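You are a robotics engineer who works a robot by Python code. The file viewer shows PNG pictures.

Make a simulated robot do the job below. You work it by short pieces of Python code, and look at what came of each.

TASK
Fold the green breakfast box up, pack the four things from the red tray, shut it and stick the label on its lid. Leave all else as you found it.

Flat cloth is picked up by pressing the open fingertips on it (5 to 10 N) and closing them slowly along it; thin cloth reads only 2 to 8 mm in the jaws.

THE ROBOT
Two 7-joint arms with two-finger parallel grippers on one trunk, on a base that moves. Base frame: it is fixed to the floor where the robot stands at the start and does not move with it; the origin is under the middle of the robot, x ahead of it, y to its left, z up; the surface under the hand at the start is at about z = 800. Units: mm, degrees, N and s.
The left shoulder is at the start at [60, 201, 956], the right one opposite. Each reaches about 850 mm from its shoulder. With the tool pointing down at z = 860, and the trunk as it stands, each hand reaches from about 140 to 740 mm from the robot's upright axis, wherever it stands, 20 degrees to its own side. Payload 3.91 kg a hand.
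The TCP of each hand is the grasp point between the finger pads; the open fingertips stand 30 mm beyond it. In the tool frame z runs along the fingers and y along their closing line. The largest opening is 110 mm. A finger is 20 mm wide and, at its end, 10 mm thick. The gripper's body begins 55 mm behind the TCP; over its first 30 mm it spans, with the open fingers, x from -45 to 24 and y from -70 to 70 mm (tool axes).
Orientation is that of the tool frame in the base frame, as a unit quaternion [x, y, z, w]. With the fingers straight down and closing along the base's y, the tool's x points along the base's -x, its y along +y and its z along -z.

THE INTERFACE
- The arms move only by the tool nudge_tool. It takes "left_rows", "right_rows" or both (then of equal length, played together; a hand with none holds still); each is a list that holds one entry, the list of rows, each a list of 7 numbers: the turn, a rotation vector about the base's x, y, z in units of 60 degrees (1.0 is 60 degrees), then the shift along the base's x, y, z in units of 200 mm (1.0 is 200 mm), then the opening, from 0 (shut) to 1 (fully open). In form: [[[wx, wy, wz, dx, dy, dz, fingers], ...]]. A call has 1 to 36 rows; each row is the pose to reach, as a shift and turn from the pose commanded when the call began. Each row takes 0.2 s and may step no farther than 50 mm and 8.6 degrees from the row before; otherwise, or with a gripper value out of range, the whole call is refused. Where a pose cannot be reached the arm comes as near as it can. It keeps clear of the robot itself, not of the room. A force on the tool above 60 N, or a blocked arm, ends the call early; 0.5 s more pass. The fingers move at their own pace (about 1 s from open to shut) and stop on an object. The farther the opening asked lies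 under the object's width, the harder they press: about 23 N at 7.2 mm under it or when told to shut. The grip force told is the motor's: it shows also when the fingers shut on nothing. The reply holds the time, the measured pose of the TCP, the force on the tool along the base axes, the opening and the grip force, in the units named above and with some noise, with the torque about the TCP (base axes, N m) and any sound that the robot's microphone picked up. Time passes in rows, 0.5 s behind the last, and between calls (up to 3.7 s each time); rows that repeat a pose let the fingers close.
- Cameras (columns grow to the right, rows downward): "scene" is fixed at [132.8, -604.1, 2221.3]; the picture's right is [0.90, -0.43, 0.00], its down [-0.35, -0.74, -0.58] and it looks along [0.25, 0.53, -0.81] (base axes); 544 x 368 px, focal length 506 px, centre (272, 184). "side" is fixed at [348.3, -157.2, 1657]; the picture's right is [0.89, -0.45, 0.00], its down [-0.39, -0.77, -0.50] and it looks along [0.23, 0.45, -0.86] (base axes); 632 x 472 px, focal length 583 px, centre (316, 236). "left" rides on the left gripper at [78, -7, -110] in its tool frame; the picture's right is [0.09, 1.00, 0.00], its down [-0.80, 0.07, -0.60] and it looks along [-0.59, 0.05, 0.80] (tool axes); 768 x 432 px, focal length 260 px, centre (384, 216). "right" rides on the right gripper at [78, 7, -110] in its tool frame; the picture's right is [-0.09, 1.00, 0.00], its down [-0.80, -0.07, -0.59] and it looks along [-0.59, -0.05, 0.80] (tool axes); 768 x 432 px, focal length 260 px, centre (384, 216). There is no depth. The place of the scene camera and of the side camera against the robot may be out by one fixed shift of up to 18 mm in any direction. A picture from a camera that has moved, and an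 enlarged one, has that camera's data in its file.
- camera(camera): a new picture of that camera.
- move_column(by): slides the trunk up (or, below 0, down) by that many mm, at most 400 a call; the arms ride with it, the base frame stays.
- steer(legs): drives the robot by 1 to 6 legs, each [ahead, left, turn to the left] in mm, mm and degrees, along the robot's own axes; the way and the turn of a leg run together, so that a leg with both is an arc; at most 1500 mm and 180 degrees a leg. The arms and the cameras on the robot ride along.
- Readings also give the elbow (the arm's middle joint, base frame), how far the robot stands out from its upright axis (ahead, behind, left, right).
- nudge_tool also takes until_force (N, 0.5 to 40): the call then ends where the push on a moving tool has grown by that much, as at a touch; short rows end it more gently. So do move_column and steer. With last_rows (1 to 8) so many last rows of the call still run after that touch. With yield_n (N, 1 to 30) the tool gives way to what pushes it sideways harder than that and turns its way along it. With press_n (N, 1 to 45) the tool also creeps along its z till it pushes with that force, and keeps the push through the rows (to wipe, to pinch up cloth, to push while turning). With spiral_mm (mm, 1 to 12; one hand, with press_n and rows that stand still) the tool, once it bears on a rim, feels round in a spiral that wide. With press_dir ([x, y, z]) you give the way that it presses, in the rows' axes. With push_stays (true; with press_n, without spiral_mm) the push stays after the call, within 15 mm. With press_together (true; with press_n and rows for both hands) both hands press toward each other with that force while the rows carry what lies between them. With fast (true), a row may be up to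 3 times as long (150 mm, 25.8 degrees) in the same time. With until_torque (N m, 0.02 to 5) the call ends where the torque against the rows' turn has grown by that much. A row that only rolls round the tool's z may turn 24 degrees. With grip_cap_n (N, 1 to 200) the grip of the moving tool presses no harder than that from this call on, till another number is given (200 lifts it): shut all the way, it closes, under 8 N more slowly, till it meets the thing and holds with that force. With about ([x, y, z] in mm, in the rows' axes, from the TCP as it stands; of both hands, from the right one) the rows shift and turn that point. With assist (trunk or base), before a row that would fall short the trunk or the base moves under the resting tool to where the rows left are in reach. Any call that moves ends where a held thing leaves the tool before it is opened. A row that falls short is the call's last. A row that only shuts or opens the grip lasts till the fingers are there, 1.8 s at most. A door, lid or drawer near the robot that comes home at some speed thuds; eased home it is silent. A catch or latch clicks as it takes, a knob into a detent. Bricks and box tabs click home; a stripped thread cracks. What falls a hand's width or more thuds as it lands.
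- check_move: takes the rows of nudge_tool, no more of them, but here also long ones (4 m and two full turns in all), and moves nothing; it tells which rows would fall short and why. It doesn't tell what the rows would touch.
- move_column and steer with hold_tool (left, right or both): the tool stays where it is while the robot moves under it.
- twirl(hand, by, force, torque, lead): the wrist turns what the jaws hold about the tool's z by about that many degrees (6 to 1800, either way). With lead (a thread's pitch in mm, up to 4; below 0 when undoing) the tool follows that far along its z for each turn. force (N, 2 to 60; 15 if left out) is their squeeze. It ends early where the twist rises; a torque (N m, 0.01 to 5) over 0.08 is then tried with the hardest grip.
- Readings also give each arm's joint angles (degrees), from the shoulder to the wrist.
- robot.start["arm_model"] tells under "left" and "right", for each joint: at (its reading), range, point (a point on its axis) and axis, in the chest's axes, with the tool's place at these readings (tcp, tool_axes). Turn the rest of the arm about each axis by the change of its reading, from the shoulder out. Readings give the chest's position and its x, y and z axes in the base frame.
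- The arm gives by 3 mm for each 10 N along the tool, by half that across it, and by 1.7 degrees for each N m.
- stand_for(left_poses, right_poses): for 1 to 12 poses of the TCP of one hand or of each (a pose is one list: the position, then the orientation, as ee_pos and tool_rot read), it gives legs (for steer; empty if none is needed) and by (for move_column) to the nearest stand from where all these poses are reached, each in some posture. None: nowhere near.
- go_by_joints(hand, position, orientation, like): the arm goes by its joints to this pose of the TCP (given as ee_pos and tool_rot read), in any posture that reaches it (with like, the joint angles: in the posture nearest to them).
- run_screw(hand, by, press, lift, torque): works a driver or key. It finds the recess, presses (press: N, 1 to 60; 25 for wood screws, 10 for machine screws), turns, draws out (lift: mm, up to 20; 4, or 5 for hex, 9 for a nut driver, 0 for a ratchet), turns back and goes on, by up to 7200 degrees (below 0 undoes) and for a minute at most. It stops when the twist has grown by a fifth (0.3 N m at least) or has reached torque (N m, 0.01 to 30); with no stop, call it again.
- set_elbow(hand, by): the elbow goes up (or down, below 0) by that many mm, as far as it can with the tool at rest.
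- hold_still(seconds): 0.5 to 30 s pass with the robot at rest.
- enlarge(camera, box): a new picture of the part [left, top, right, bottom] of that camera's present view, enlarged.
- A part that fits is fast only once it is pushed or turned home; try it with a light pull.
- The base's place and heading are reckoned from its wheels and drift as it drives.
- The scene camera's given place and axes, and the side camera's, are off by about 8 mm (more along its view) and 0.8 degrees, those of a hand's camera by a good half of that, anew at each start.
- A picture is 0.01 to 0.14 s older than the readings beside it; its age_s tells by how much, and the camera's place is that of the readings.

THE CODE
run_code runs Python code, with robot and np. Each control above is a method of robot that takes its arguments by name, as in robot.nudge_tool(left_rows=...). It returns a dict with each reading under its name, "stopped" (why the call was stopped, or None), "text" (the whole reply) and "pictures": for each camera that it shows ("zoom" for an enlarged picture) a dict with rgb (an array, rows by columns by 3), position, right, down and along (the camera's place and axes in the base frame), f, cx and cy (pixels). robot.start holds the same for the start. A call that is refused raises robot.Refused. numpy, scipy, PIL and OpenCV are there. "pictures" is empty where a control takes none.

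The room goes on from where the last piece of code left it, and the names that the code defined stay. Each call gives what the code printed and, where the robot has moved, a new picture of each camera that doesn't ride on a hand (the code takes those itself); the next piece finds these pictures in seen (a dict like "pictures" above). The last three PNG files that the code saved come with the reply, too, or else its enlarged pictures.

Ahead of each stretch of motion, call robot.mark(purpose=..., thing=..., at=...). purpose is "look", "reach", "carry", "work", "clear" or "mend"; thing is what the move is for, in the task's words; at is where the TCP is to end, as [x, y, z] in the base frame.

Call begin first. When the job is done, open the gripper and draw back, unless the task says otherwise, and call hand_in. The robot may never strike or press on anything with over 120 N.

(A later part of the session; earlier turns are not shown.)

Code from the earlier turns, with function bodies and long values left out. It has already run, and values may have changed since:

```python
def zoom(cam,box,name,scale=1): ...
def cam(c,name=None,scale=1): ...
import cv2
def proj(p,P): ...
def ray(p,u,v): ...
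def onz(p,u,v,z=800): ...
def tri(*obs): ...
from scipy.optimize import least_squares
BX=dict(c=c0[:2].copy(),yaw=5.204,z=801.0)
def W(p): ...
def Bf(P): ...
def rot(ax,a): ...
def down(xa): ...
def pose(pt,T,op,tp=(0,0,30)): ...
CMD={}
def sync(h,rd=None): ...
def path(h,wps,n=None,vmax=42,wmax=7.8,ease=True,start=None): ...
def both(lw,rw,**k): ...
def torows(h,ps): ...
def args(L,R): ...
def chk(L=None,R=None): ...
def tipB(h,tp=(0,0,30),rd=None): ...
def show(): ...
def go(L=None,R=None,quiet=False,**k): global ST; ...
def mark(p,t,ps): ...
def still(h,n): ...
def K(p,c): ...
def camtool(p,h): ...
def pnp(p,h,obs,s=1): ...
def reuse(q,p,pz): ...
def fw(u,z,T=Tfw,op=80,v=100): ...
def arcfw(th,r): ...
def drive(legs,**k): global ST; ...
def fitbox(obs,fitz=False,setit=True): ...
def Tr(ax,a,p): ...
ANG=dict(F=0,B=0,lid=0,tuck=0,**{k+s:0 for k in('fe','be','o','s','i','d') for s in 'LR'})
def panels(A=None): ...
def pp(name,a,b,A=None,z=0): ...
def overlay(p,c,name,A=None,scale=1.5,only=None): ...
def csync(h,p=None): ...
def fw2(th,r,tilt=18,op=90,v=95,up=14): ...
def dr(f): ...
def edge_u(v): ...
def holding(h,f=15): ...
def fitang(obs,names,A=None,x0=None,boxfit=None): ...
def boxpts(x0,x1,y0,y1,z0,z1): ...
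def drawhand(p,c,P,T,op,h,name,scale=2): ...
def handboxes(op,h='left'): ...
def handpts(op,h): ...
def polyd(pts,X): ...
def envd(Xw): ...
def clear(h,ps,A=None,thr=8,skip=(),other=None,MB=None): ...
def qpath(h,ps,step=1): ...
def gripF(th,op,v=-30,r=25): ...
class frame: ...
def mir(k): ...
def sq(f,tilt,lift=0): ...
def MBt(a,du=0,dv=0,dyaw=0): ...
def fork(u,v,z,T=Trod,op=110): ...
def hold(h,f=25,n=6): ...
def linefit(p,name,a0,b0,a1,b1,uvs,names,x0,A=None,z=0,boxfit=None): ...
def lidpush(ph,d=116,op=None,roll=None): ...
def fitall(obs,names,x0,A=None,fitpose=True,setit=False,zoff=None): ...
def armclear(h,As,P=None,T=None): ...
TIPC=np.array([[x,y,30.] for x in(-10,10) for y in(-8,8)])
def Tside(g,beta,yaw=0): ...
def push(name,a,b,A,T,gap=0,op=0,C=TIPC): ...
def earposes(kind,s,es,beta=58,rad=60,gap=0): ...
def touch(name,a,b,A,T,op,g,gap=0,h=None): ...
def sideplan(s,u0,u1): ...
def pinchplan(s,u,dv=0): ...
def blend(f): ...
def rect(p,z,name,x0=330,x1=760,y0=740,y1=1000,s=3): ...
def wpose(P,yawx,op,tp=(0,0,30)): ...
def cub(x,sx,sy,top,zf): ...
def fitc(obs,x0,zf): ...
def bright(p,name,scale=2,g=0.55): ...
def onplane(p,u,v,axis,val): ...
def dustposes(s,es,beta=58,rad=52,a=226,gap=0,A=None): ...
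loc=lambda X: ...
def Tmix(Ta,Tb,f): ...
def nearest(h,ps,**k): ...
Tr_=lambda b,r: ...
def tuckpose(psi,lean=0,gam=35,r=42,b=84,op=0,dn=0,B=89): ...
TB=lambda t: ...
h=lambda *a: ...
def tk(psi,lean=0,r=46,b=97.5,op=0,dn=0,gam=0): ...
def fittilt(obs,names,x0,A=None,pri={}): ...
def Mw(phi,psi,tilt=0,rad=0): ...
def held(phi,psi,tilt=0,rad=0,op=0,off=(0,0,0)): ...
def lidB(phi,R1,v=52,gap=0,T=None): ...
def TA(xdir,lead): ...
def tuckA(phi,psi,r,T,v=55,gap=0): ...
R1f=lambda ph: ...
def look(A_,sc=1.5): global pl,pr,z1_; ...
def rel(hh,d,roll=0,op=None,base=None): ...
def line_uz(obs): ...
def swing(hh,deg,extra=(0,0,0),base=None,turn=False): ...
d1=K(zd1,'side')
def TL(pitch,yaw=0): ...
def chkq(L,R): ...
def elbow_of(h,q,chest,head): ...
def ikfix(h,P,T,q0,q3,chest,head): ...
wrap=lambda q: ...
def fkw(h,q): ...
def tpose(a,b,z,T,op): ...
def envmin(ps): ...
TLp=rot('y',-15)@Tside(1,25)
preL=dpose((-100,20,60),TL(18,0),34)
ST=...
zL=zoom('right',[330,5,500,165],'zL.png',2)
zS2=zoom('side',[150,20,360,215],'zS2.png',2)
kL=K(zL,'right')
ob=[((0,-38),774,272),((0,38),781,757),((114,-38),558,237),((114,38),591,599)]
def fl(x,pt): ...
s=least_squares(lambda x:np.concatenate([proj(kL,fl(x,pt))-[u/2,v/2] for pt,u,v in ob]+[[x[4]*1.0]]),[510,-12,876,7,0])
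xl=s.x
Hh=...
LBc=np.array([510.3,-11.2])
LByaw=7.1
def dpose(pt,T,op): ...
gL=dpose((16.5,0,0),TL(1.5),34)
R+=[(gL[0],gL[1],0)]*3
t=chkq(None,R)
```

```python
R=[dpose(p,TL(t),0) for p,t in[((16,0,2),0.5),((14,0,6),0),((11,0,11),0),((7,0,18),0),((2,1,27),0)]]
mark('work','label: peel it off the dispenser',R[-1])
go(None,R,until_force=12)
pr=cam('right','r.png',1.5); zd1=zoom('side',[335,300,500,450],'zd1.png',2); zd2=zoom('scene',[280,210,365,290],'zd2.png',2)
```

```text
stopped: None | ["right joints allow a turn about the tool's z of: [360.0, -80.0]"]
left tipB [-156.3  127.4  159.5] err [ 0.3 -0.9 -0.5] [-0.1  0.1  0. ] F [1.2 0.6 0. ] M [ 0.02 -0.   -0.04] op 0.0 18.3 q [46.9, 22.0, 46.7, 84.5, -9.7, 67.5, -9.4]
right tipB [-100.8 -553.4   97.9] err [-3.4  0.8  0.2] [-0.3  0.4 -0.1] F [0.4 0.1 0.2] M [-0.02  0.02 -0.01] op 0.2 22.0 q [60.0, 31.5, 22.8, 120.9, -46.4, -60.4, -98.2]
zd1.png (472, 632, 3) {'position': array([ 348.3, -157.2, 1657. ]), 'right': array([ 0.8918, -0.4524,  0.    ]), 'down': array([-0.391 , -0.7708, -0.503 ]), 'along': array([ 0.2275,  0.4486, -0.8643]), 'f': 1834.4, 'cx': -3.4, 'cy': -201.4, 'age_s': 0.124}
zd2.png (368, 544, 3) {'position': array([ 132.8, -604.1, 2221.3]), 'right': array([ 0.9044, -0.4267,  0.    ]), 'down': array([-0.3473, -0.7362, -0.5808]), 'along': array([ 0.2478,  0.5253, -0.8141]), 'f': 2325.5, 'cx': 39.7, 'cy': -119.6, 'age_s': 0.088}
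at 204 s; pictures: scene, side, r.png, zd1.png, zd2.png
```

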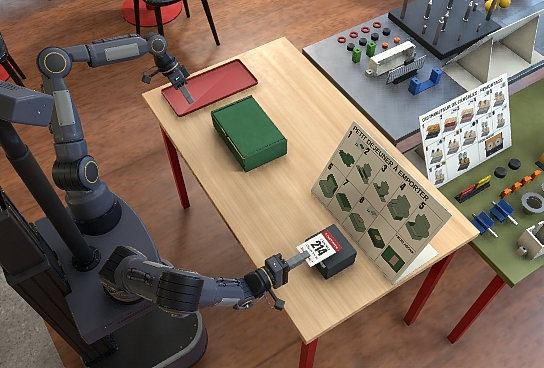

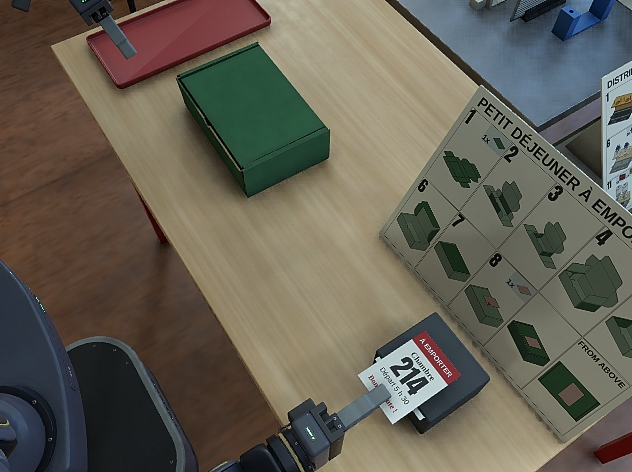

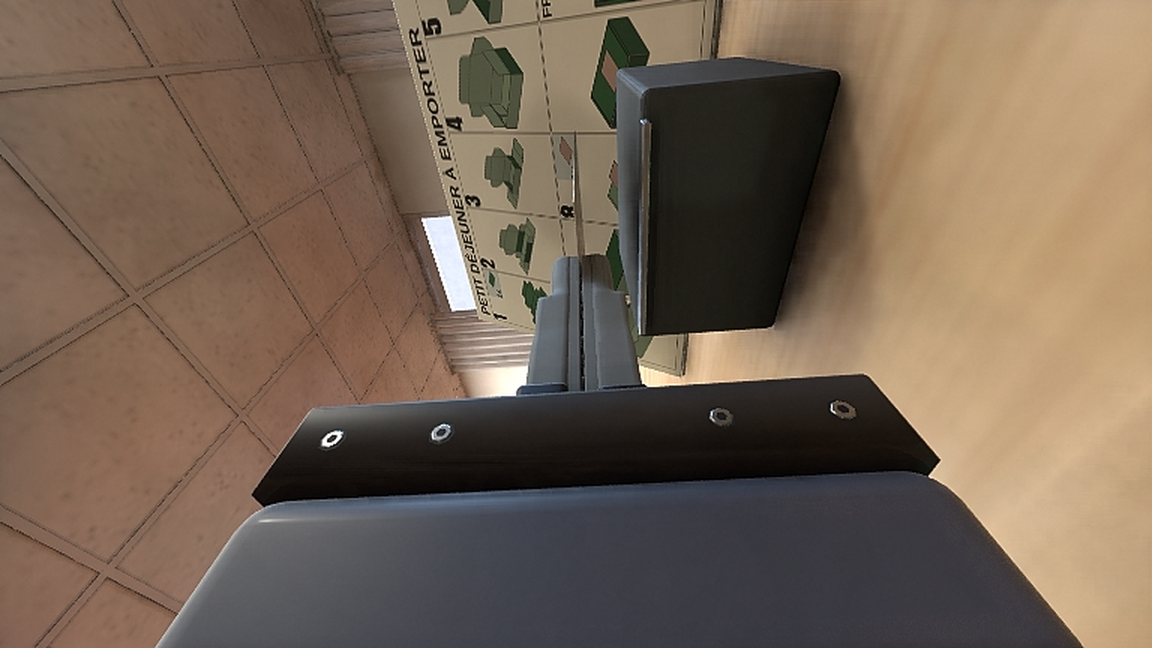

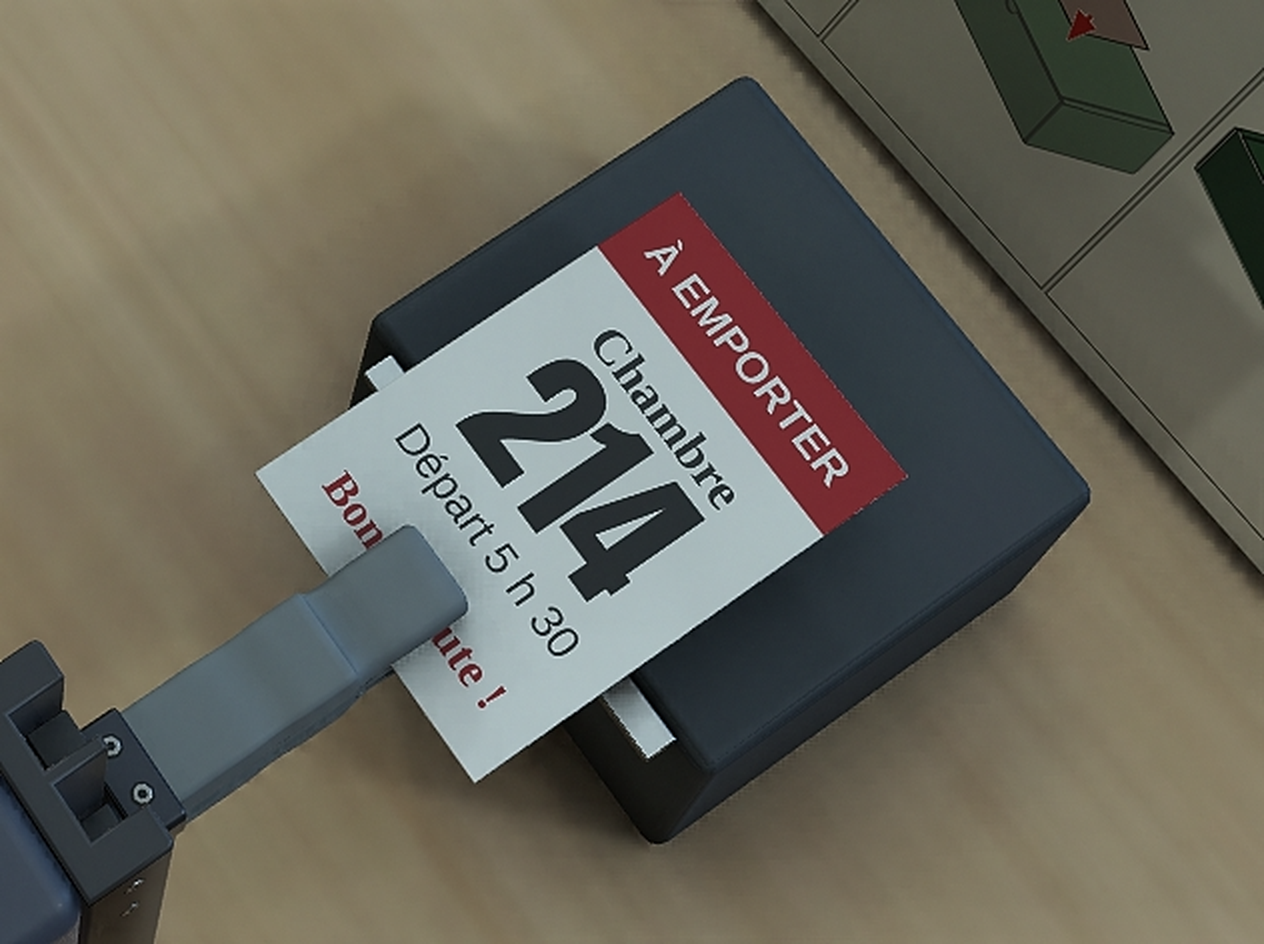

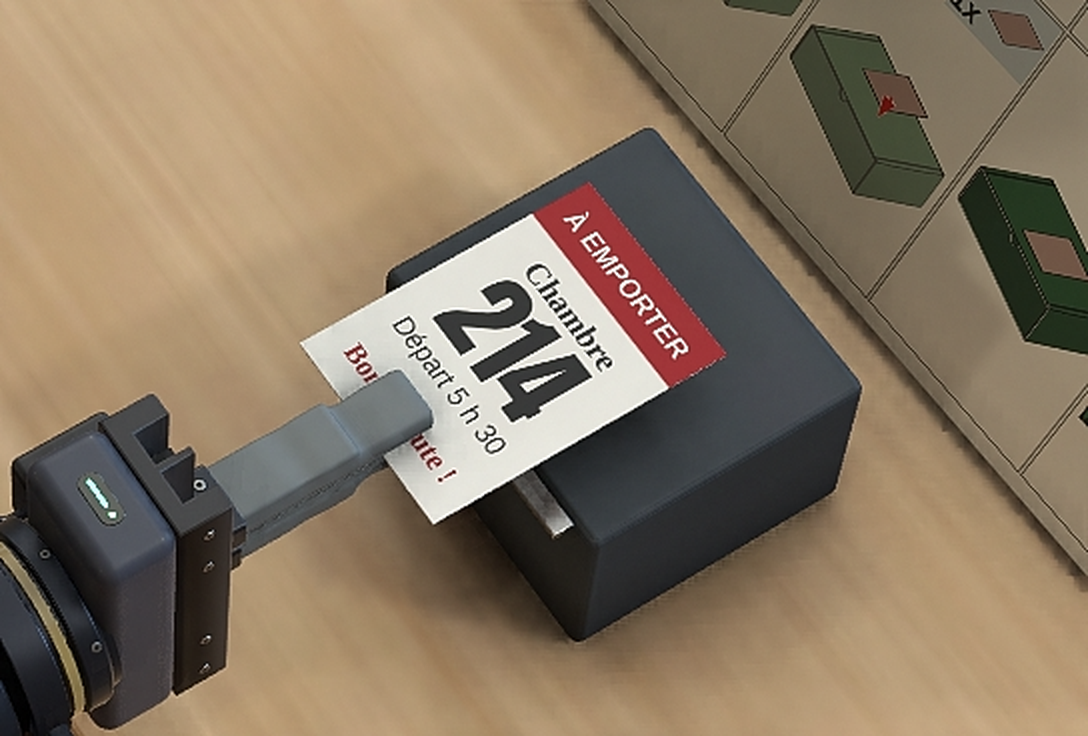

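```python
d1=K(zd1,'side'); d2=K(zd2,'scene')
Ps=[camtool(cam('right'),'right') for _ in range(3)]; Pr_=np.mean([p for p,t in Ps],0); Tr0_=Ps[0][1]; print([p.round(1) for p,t in Ps],ST['right_ee_pos'])
def onpl(p,u,v):
    o,d=ray(p,u,v); n=Tr0_[:,1]; X=o+d*((Pr_-o)@n)/(d@n); return Tr0_.T@(X-Pr_)
C=np.array([onpl(d1,u/2,v/2) for u,v in[(256,473),(475,783),(681,193),(909,477)]]); print(C.round(1))
C2=np.array([onpl(d2,u/2,v/2) for u,v in[(299,343),(434,525),(589,182),(727,357)]]); print(C2.round(1))
o,d=ray(d1,415/2,524/2)
print('upper finger tip corners',[ (Tr0_.T@(onz(d1,u/2,v/2,Pr_[2]+6)-Pr_)).round(1) for u,v in[(413,524),(468,600)]])
k1=K(zS2,'side')
ob=[(k1,'base',-85,-129.3,*h(600,861),-2.6),(k1,'base',85,-129.3,*h(990,668),-2.6),(k1,'base',-85,129.3,*h(295,415),-2.6),(k1,'oR',85,-206.5,*h(996,529),-2.6),(k1,'oL',85,206.5,*h(646,104),-2.6),(k1,'oL',-85,206.5,*h(252,268),-2.6),(k1,'oR',-85,-206.5,*h(576,733),-2.6),(k1,'lid',326.7,-118,*h(567,713),-2.6),(k1,'lid',326.7,118,*h(276,292),-2.6),(k1,'lid',164.3,118,*h(652,123),-2.6),(k1,'lid',164.3,-118,*h(971,514),-2.6),(k1,'F',-161.7,125.3,*h(249,281),-1.3),(k1,'F',-161.7,-125.3,*h(560,730),-1.3)]
x=fitall(ob,['B','lid','F'],[92,89,87])
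```

```text
[array([480.4, -12.7, 902.2]), array([480.4, -12.7, 902.2]), array([480.4, -12.7, 902.2])] [478.9, -13.2, 901.8]
[[-35.8  -0.   14.7]
 [ 39.8   0.   14.8]
 [-35.9  -0.  128. ]
 [ 39.5   0.  128.2]]
[[-36.3  -0.   14.5]
 [ 40.1   0.   14.9]
 [-36.5   0.  128.2]
 [ 40.1   0.  127.9]]
upper finger tip corners [array([-8. , -6.2, 34.1]), array([10.7, -6.1, 34.1])]
pose [560.2 552.3   5.6] {'B': 92.6, 'lid': 89.8, 'F': 86.3} res [-0.3, 1.7, 0.9, 0.8, 0.1, -0.5, -0.0, 1.0, -0.1, 0.0, 1.2, -0.2, -0.1, 0.2, 1.1, 0.5, 0.2, -0.8, -1.8, -1.8, -1.5, -1.9, 0.3, -0.5, 0.0, 1.1]
at 204 s; pictures: none, as the robot has not moved
```

```python
BX.update(c=x[:2].copy(),yaw=x[2]); ANG.update(B=92.6,lid=89.8,F=86.3)
csync('right'); csync('left')
FE=(1.8,0,127.6)
def lay(pt,pit,op=0): return pose(pt,TL(pit),op,FE)
hov=lay((56,-19.6,88),7)
R=path('right',[dpose((-5,40,48),TL(2),0),lay((20,-330,125),4),lay((48,-110,112),6),lay((55,-26,98),7),hov],vmax=44)
def pin(u,v,z,T=TLp):
    low=TIPC[np.argmin((TIPC@T.T)[:,2])]; return pose((u,v,z),T,0,low)
Lh=pin(40,8,128)
L=path('left',[pin(-60,90,150),Lh],n=len(R)-2); L=[CMD['left']]*2+L
print(len(R)); nearest('right',R,thr=25,other=L); nearest('left',L,thr=40,other=R)
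Lx=[pin(44,-19.6,100),pin(44,-19.6,76)]; Rx=[lay((56,-19.6,76),7)]*2
nearest('left',Lx,thr=40,other=Rx,skip=('lid','B','dR','dL'))
nearest('right',Rx,thr=15)
print(chkq(L+Lx,R+Rx)); qpath('right',R,4); qpath('left',L+Lx,4)
```

```text
14
right near: {'tip+/lid': (14.9, 13), 'tip+/tuck': (25.0, 13), 'tip-/lid': (24.7, 13), 'fin+/F': (15.1, 13), 'fin+/lid': (15.0, 13), 'fin+/tuck': (18.4, 13), 'car+/F': (24.7, 13)}
left near: {}
left near: {'cam/OTHER': (28.3, 1)}
right near: {'tip+/lid': (2.9, 1), 'tip-/lid': (12.7, 0), 'fin+/F': (3.6, 1), 'fin+/lid': (3.0, 0), 'fin+/tuck': (6.5, 1)}
every row is in reach
([37.0, 30.0, 29.0, 132.0, -10.0, -64.0, -120.0], np.float64(0.0))
([8.0, 47.0, 34.0, 122.0, 20.0, -79.0, -139.0], np.float64(0.0))
([-14.0, 66.0, 37.0, 97.0, 32.0, -85.0, -149.0], np.float64(0.0))
([40.0, 28.0, 45.0, 78.0, -14.0, 69.0, -5.0], np.float64(0.0))
([25.0, 41.0, 40.0, 61.0, -21.0, 73.0, 2.0], np.float64(0.0))
([12.0, 54.0, 37.0, 40.0, -26.0, 77.0, 4.0], np.float64(0.0))
([8.0, 62.0, 35.0, 39.0, -28.0, 71.0, 6.0], np.float64(0.0))
at 204 s; pictures: scene, side
```

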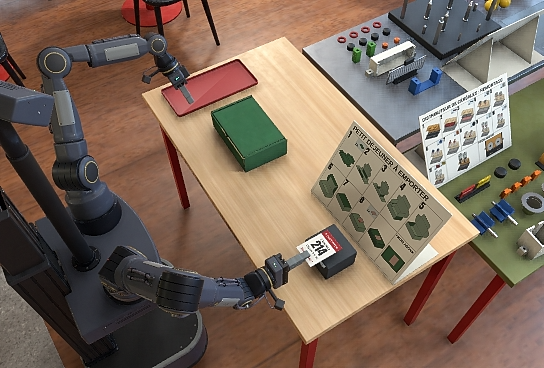

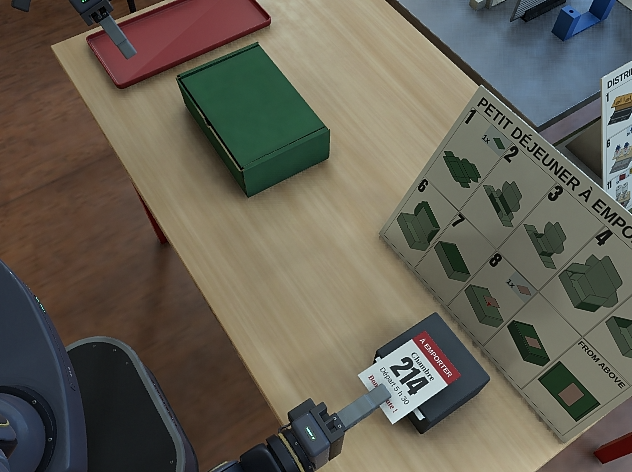

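```python
mark('carry','label onto the lid',R[-1])
go(L,R)
pl=cam('left','l.png',1.5); pr=cam('right','r.png',1.5); z1_=zoom('side',[150,20,360,215],'z1.png',2)
```

```text
stopped: None | ["left joints allow a turn about the tool's z of: [180.0, -170.0]", "right joints allow a turn about the tool's z of: [360.0, -50.0]"]
left tipB [ 49.4   0.4 132.9] err [ 0.7 -0.3 -0.9] [-0.1  0.1  0.1] F [-0.4 -0.2 -0.7] M [-0.03  0.03 -0.03] op 0.0 17.6 q [7.2, 58.5, 35.2, 33.5, -26.2, 79.0, 4.0]
right tipB [-42.5 -17.8  99.6] err [-1.7 -0.  -0.5] [ 0.4 -0.2  0. ] F [-0.1  0.3  0.1] M [-0.   -0.03  0.01] op 0.2 21.5 q [-18.4, 72.6, 37.1, 89.5, 31.6, -85.6, -150.5]
z1.png (472, 632, 3) {'position': array([ 348.3, -157.2, 1657. ]), 'right': array([ 0.8918, -0.4524,  0.    ]), 'down': array([-0.391 , -0.7708, -0.503 ]), 'along': array([ 0.2275,  0.4486, -0.8643]), 'f': 1411.1, 'cx': 463.7, 'cy': 522.8, 'age_s': 0.116}
at 207 s; pictures: scene, side, l.png, r.png, z1.png
```

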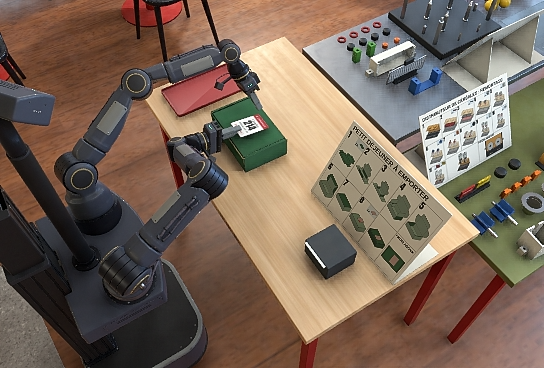

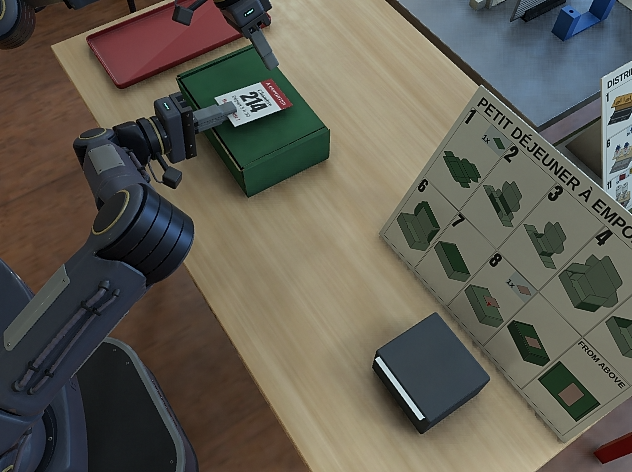

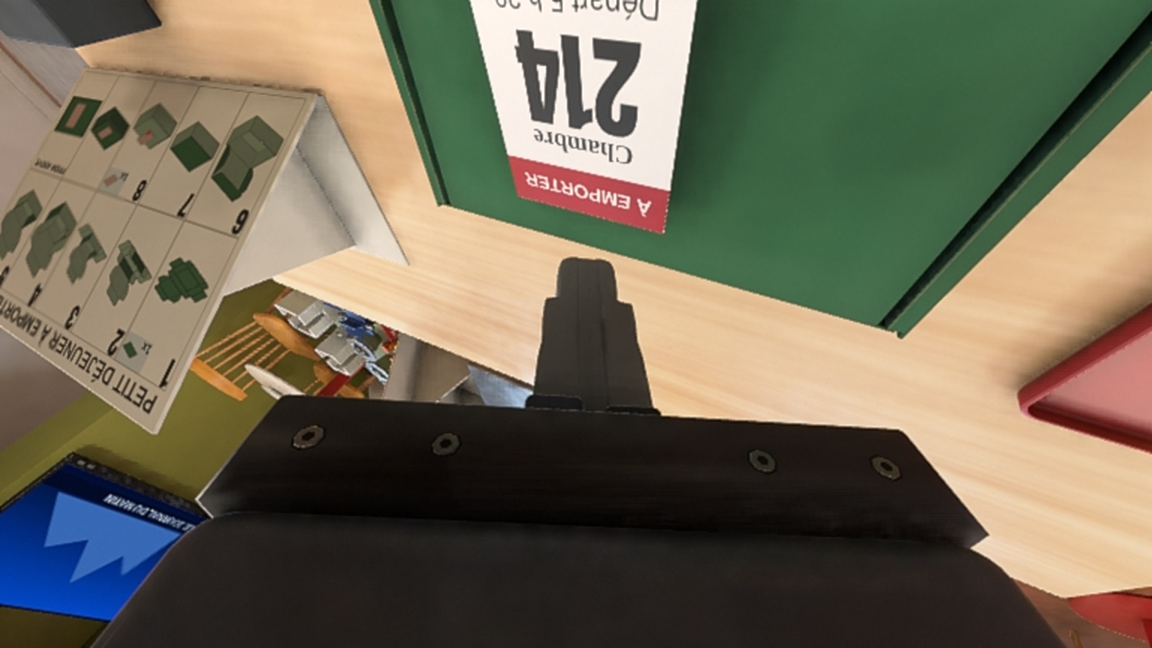

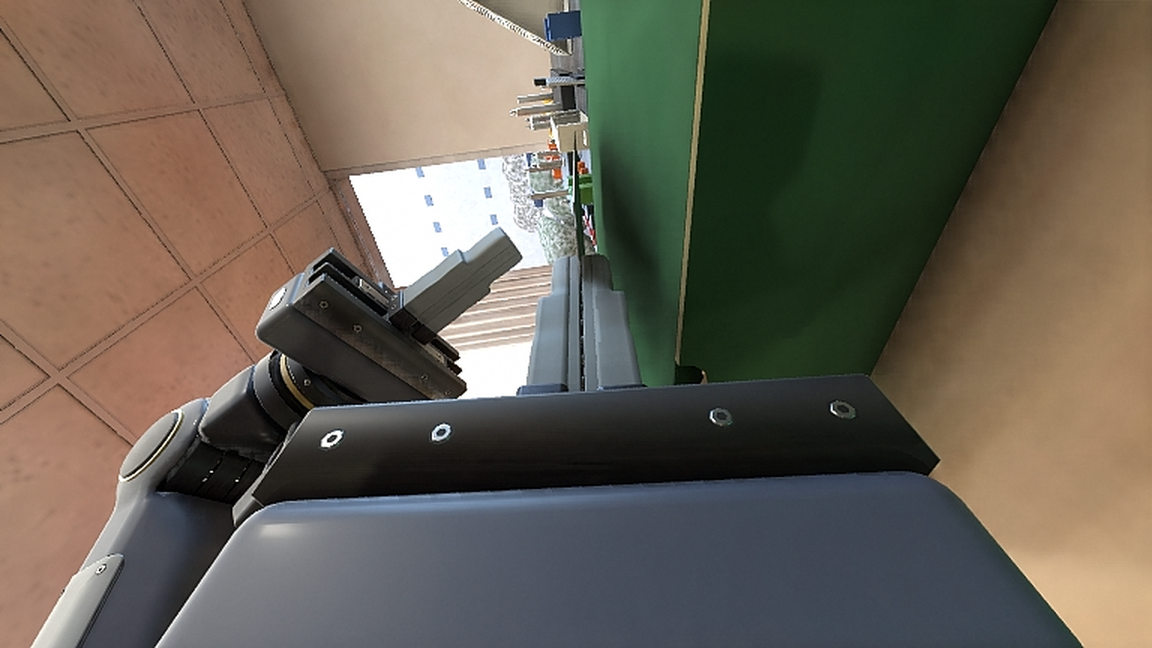

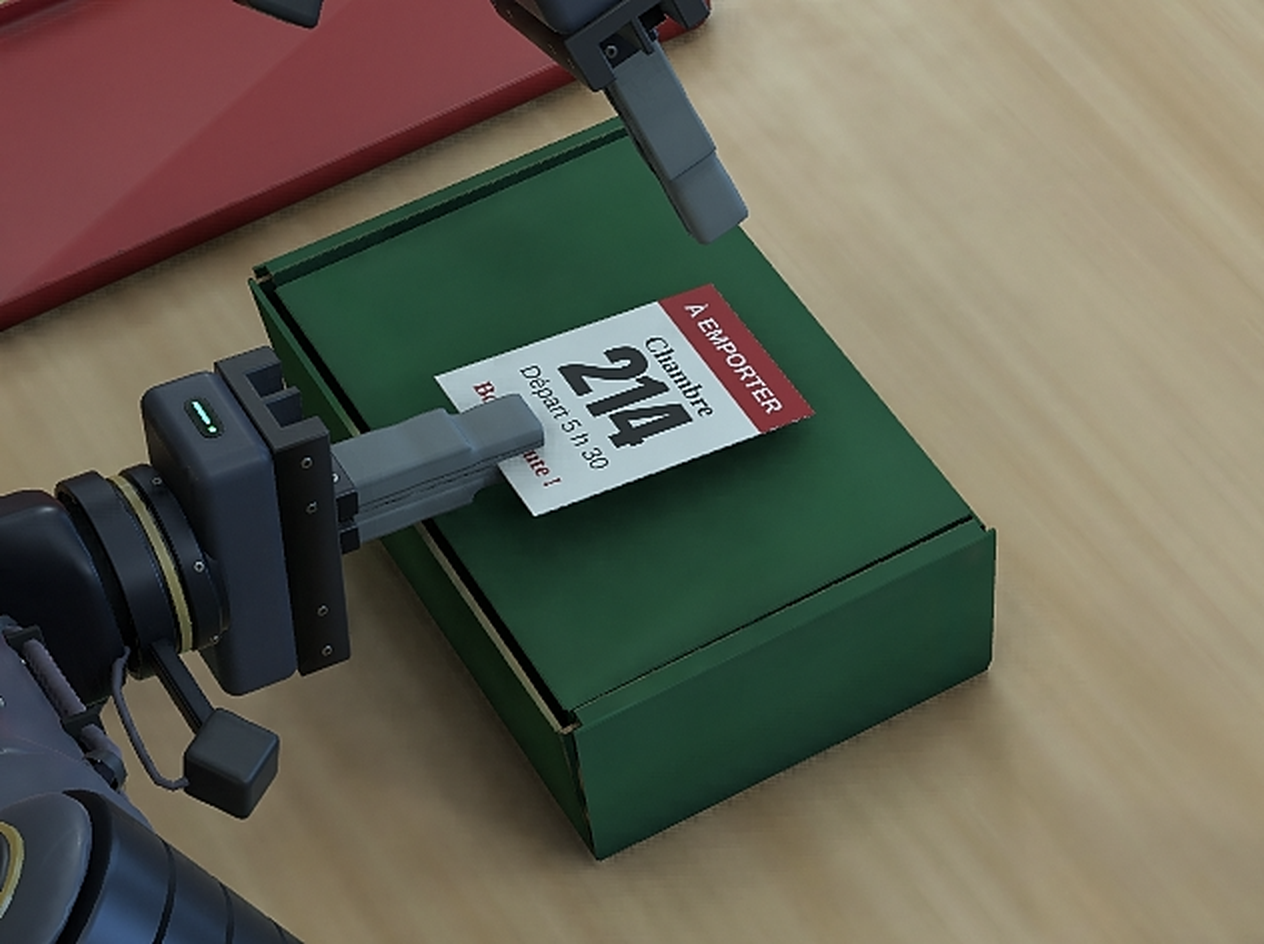

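```python
kl=K(pl,'left'); k1=K(z1_,'side')
g=lambda *a:[x/1.5 for x in a]
for nm,a,b in[('label BL',(kl,*g(664,234)),(k1,*h(711,283))),('label BR',(kl,*g(518,195)),(k1,*h(817,413))),('wall BR',(kl,*g(438,205)),(k1,*h(996,529))),('lid BR',(kl,*g(451,205)),(k1,*h(971,514))),('lid BL',(kl,*g(878,326)),(K(zS2,'side'),*h(652,123)))]:
    X,e=tri(a,b); print(nm,Bf(X).round(1),e)
Pr_,Tr0_=camtool(pr,'right')
print('side on tool plane',[Bf(Pr_+Tr0_@onpl(k1,u/2,v/2)).round(1) for u,v in[(434,375),(535,517),(711,283),(817,413)]])
print('model',[Bf(Pr_+Tr0_@c).round(1) for c in C])
print('cmd far edge',Bf(CMD['right'][0]+CMD['right'][1]@FE).round(1))
```

```text
label BL [53.6 19.4 87.1] [array([ 0.1, -0.8]), array([ 0.3, -0.6])]
label BR [ 53.8 -57.2  86.8] [array([ 0., -0.]), array([-0.1,  0. ])]
wall BR [  85.1 -129.    75.2] [array([0. , 0.1]), array([-0.2,  0.1])]
lid BR [  81.8 -117.9   74.8] [array([ 0. , -0.4]), array([ 0.2, -0.4])]
lid BL [ 81.8 118.4  74.9] [array([-0.1, -0.4]), array([ 0. , -0.3])]
side on tool plane [array([-60.8,  16.1, 104.1]), array([-60.8, -61. , 103.7]), array([51.4, 15.5, 90.9]), array([ 52.2, -60.2,  90.4])]
model [array([-54.7,  16.5, 103.4]), array([-54.6, -59.2, 103. ]), array([57.8, 16.7, 90.1]), array([ 58.1, -58.7,  89.7])]
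cmd far edge [ 56.  -19.6  88. ]
at 207 s; pictures: none, as the robot has not moved
```

```python
R=[rel('right',d) for d in[(1.2,-.4,-5),(2.2,-.7,-10),(2.3,-.7,-12.4),(2.3,-.7,-13.3)]]; R+=[R[-1]]*4
L=[pin(41,0,119),pin(42,-11,106),pin(43,-18,94),pin(43.5,-19.6,86),pin(43.5,-19.6,81),pin(43.5,-19.6,78),pin(43.5,-19.6,76.5),pin(43.5,-19.6,76.5)]
mark('work','label: lay its far edge on the lid and pin it',R[-1])
go(L,R)
pl=cam('left','l.png',1.5); zr_=zoom('right',[320,60,520,280],'r.png',2); z1_=zoom('side',[190,60,320,160],'z1.png',2)
```

```text
stopped: None | ["left joints allow a turn about the tool's z of: [180.0, -180.0]", "right joints allow a turn about the tool's z of: [360.0, -70.0]"]
left tipB [ 52.5 -25.8  84.6] err [0.2 1.1 2.2] [-0.2 -0.   0. ] F [-0.3 -0.3  3.6] M [-0.02 -0.01  0.05] op 0.0 18.3 q [7.8, 60.7, 34.1, 40.4, -26.5, 70.4, 5.9]
right tipB [-39.8 -18.9  87. ] err [-1.3 -0.4  0.1] [ 0.4 -0.5 -0. ] F [ 1.5 -0.5  1. ] M [-0.08 -0.19 -0.01] op 0.2 21.5 q [-17.9, 74.5, 36.7, 88.8, 29.7, -85.9, -149.8]
r.png (432, 768, 3) {'position': array([392.3, 438.7, 900. ]), 'right': array([-0.1209,  0.0819, -0.9893]), 'down': array([-0.6579,  0.7396,  0.1416]), 'along': array([ 0.7433,  0.668 , -0.0356]), 'f': 510.3, 'cx': 313.3, 'cy': 306.3, 'age_s': 0.032}
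z1.png (472, 632, 3) {'position': array([ 348.3, -157.2, 1657. ]), 'right': array([ 0.8918, -0.4524,  0.    ]), 'down': array([-0.391 , -0.7708, -0.503 ]), 'along': array([ 0.2275,  0.4486, -0.8643]), 'f': 2751.6, 'cx': 603.9, 'cy': 830.7, 'age_s': 0.083}
at 209 s; pictures: scene, side, l.png, r.png, z1.png
```

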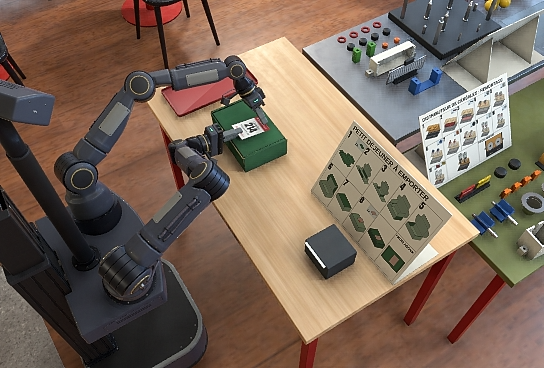

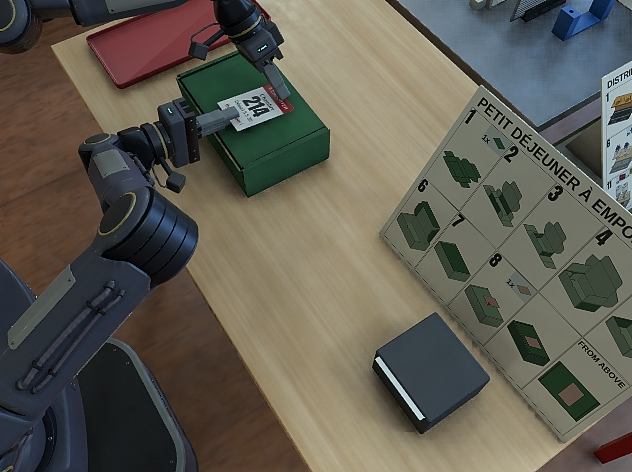

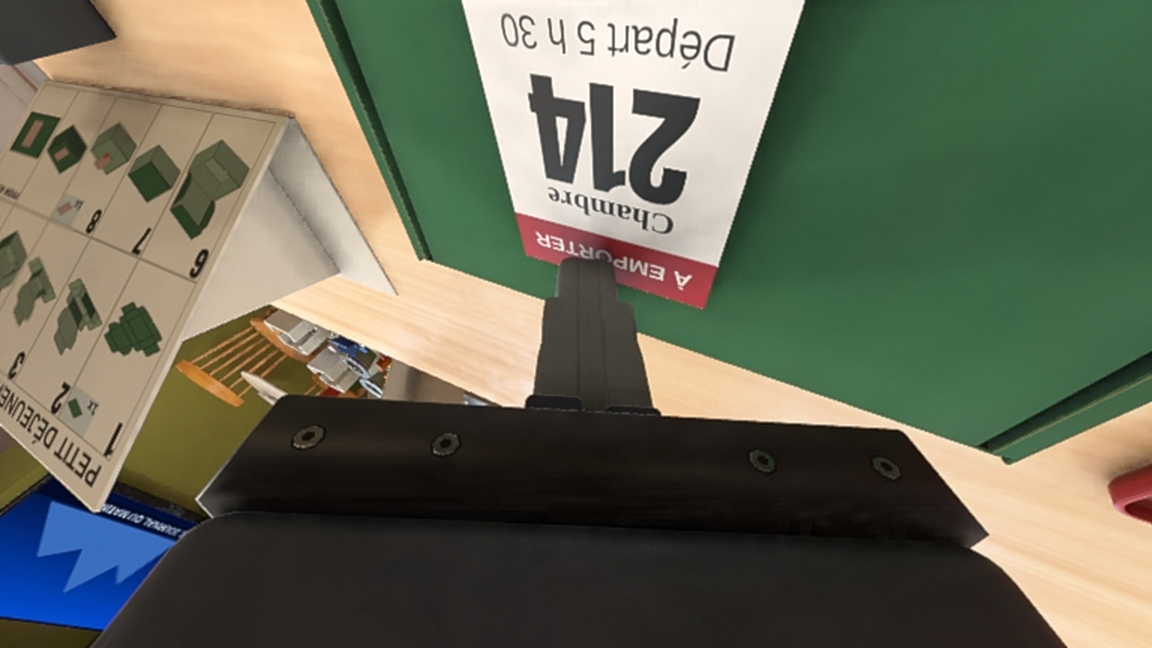

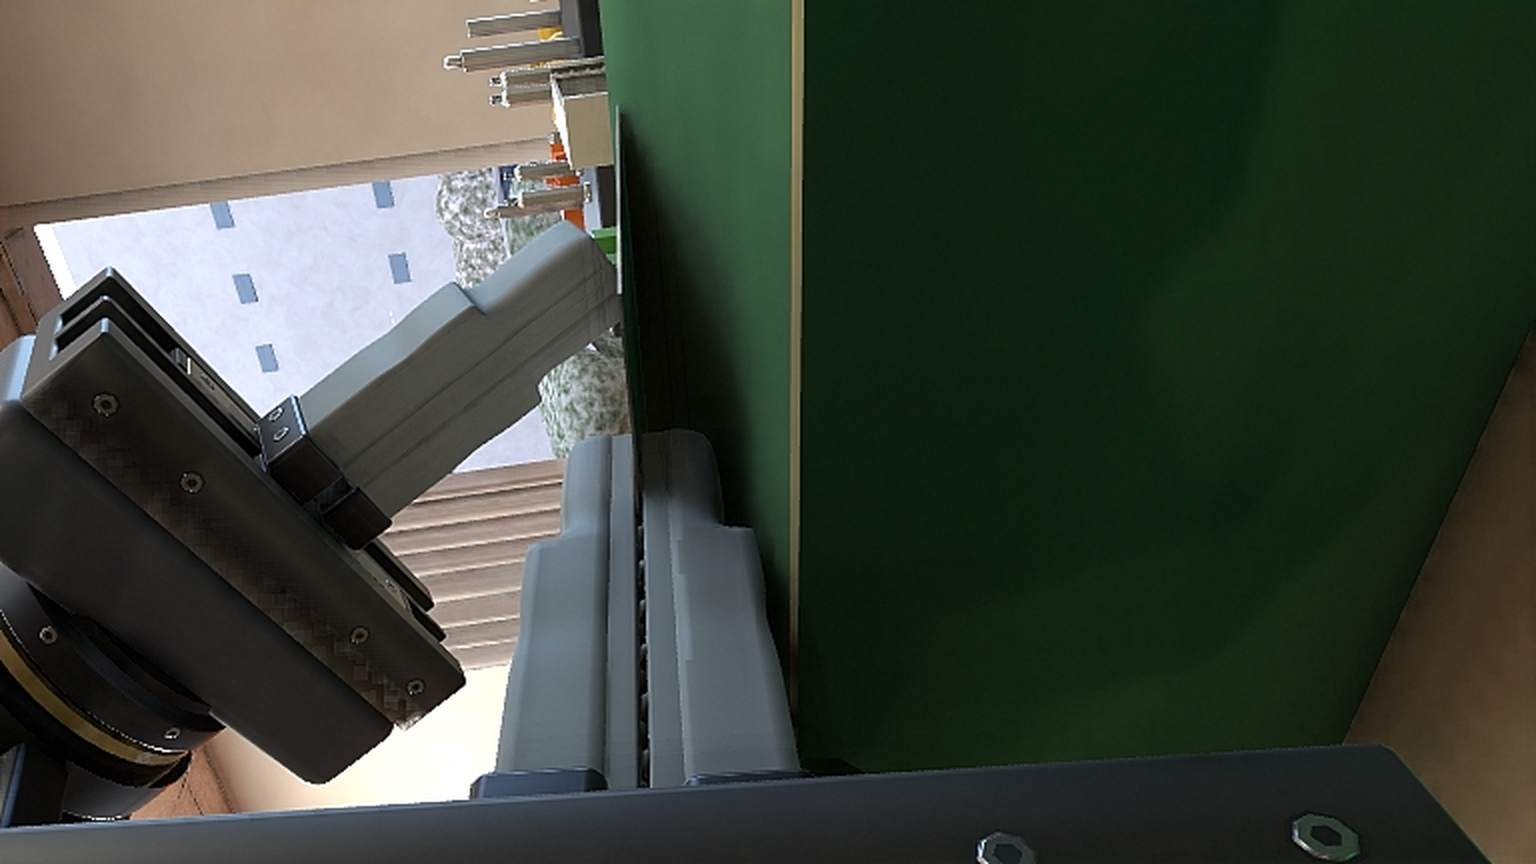

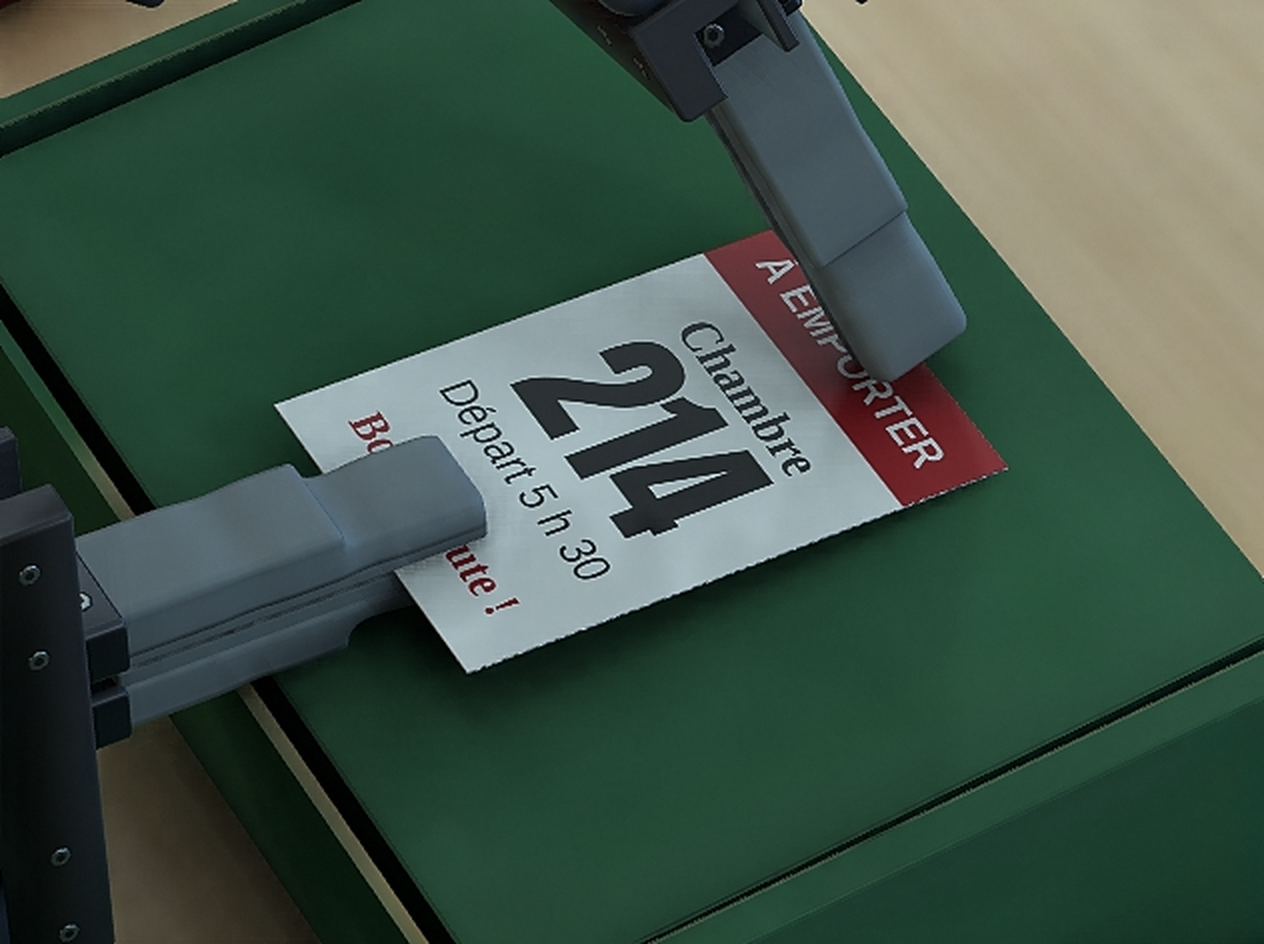

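```python
ax=np.array([-np.cos(np.radians(7)),0,np.sin(np.radians(7))])
R=[rel('right',np.array([0,0,z_])+ax*d,op=8) for d,z_ in[(0,.5),(0,1.2),(0,1.5),(6,1.5),(14,1.5),(24,2.5),(38,7),(50,14)]]
L=[rel('left',(0,0,z_)) for z_ in(-.7,-1.4,-1.6,-1.8,-2.0,-2.8,-3.2,-3.2)]
mark('clear','label: slip the fingers out while the other hand pins it',R[-1])
go(L,R)
pl=cam('left','l.png',1.5); zr_=zoom('right',[320,60,520,280],'r.png',2); z1_=zoom('side',[190,60,320,160],'z1.png',2)
```

```text
stopped: None | ["left joints allow a turn about the tool's z of: [180.0, -180.0]", "right joints allow a turn about the tool's z of: [360.0, -40.0]"]
left tipB [ 52.3 -25.3  82.1] err [-0.   1.7  2.9] [-0.2 -0.   0. ] F [-1.1 -0.1  6.6] M [ 0.01  0.07 -0.01] op 0.0 18.3 q [7.8, 61.0, 34.0, 40.2, -26.5, 70.3, 5.7]
right tipB [-88.4 -17.3 105.5] err [-0.2  1.1 -1.2] [ 0.5 -0.1  0.2] F [-0.4 -0.1  0. ] M [0.   0.02 0.02] op 7.8 0.1 q [-19.8, 71.5, 39.5, 96.7, 33.5, -92.9, -149.0]
r.png (432, 768, 3) {'position': array([344.3, 435. , 920.2]), 'right': array([-0.1289,  0.0829, -0.9882]), 'down': array([-0.6581,  0.7383,  0.1478]), 'along': array([ 0.7418,  0.6694, -0.0407]), 'f': 510.3, 'cx': 313.3, 'cy': 306.3, 'age_s': 0.033}
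z1.png (472, 632, 3) {'position': array([ 348.3, -157.2, 1657. ]), 'right': array([ 0.8918, -0.4524,  0.    ]), 'down': array([-0.391 , -0.7708, -0.503 ]), 'along': array([ 0.2275,  0.4486, -0.8643]), 'f': 2751.6, 'cx': 603.9, 'cy': 830.7, 'age_s': 0.117}
at 211 s; pictures: scene, side, l.png, r.png, z1.png
```

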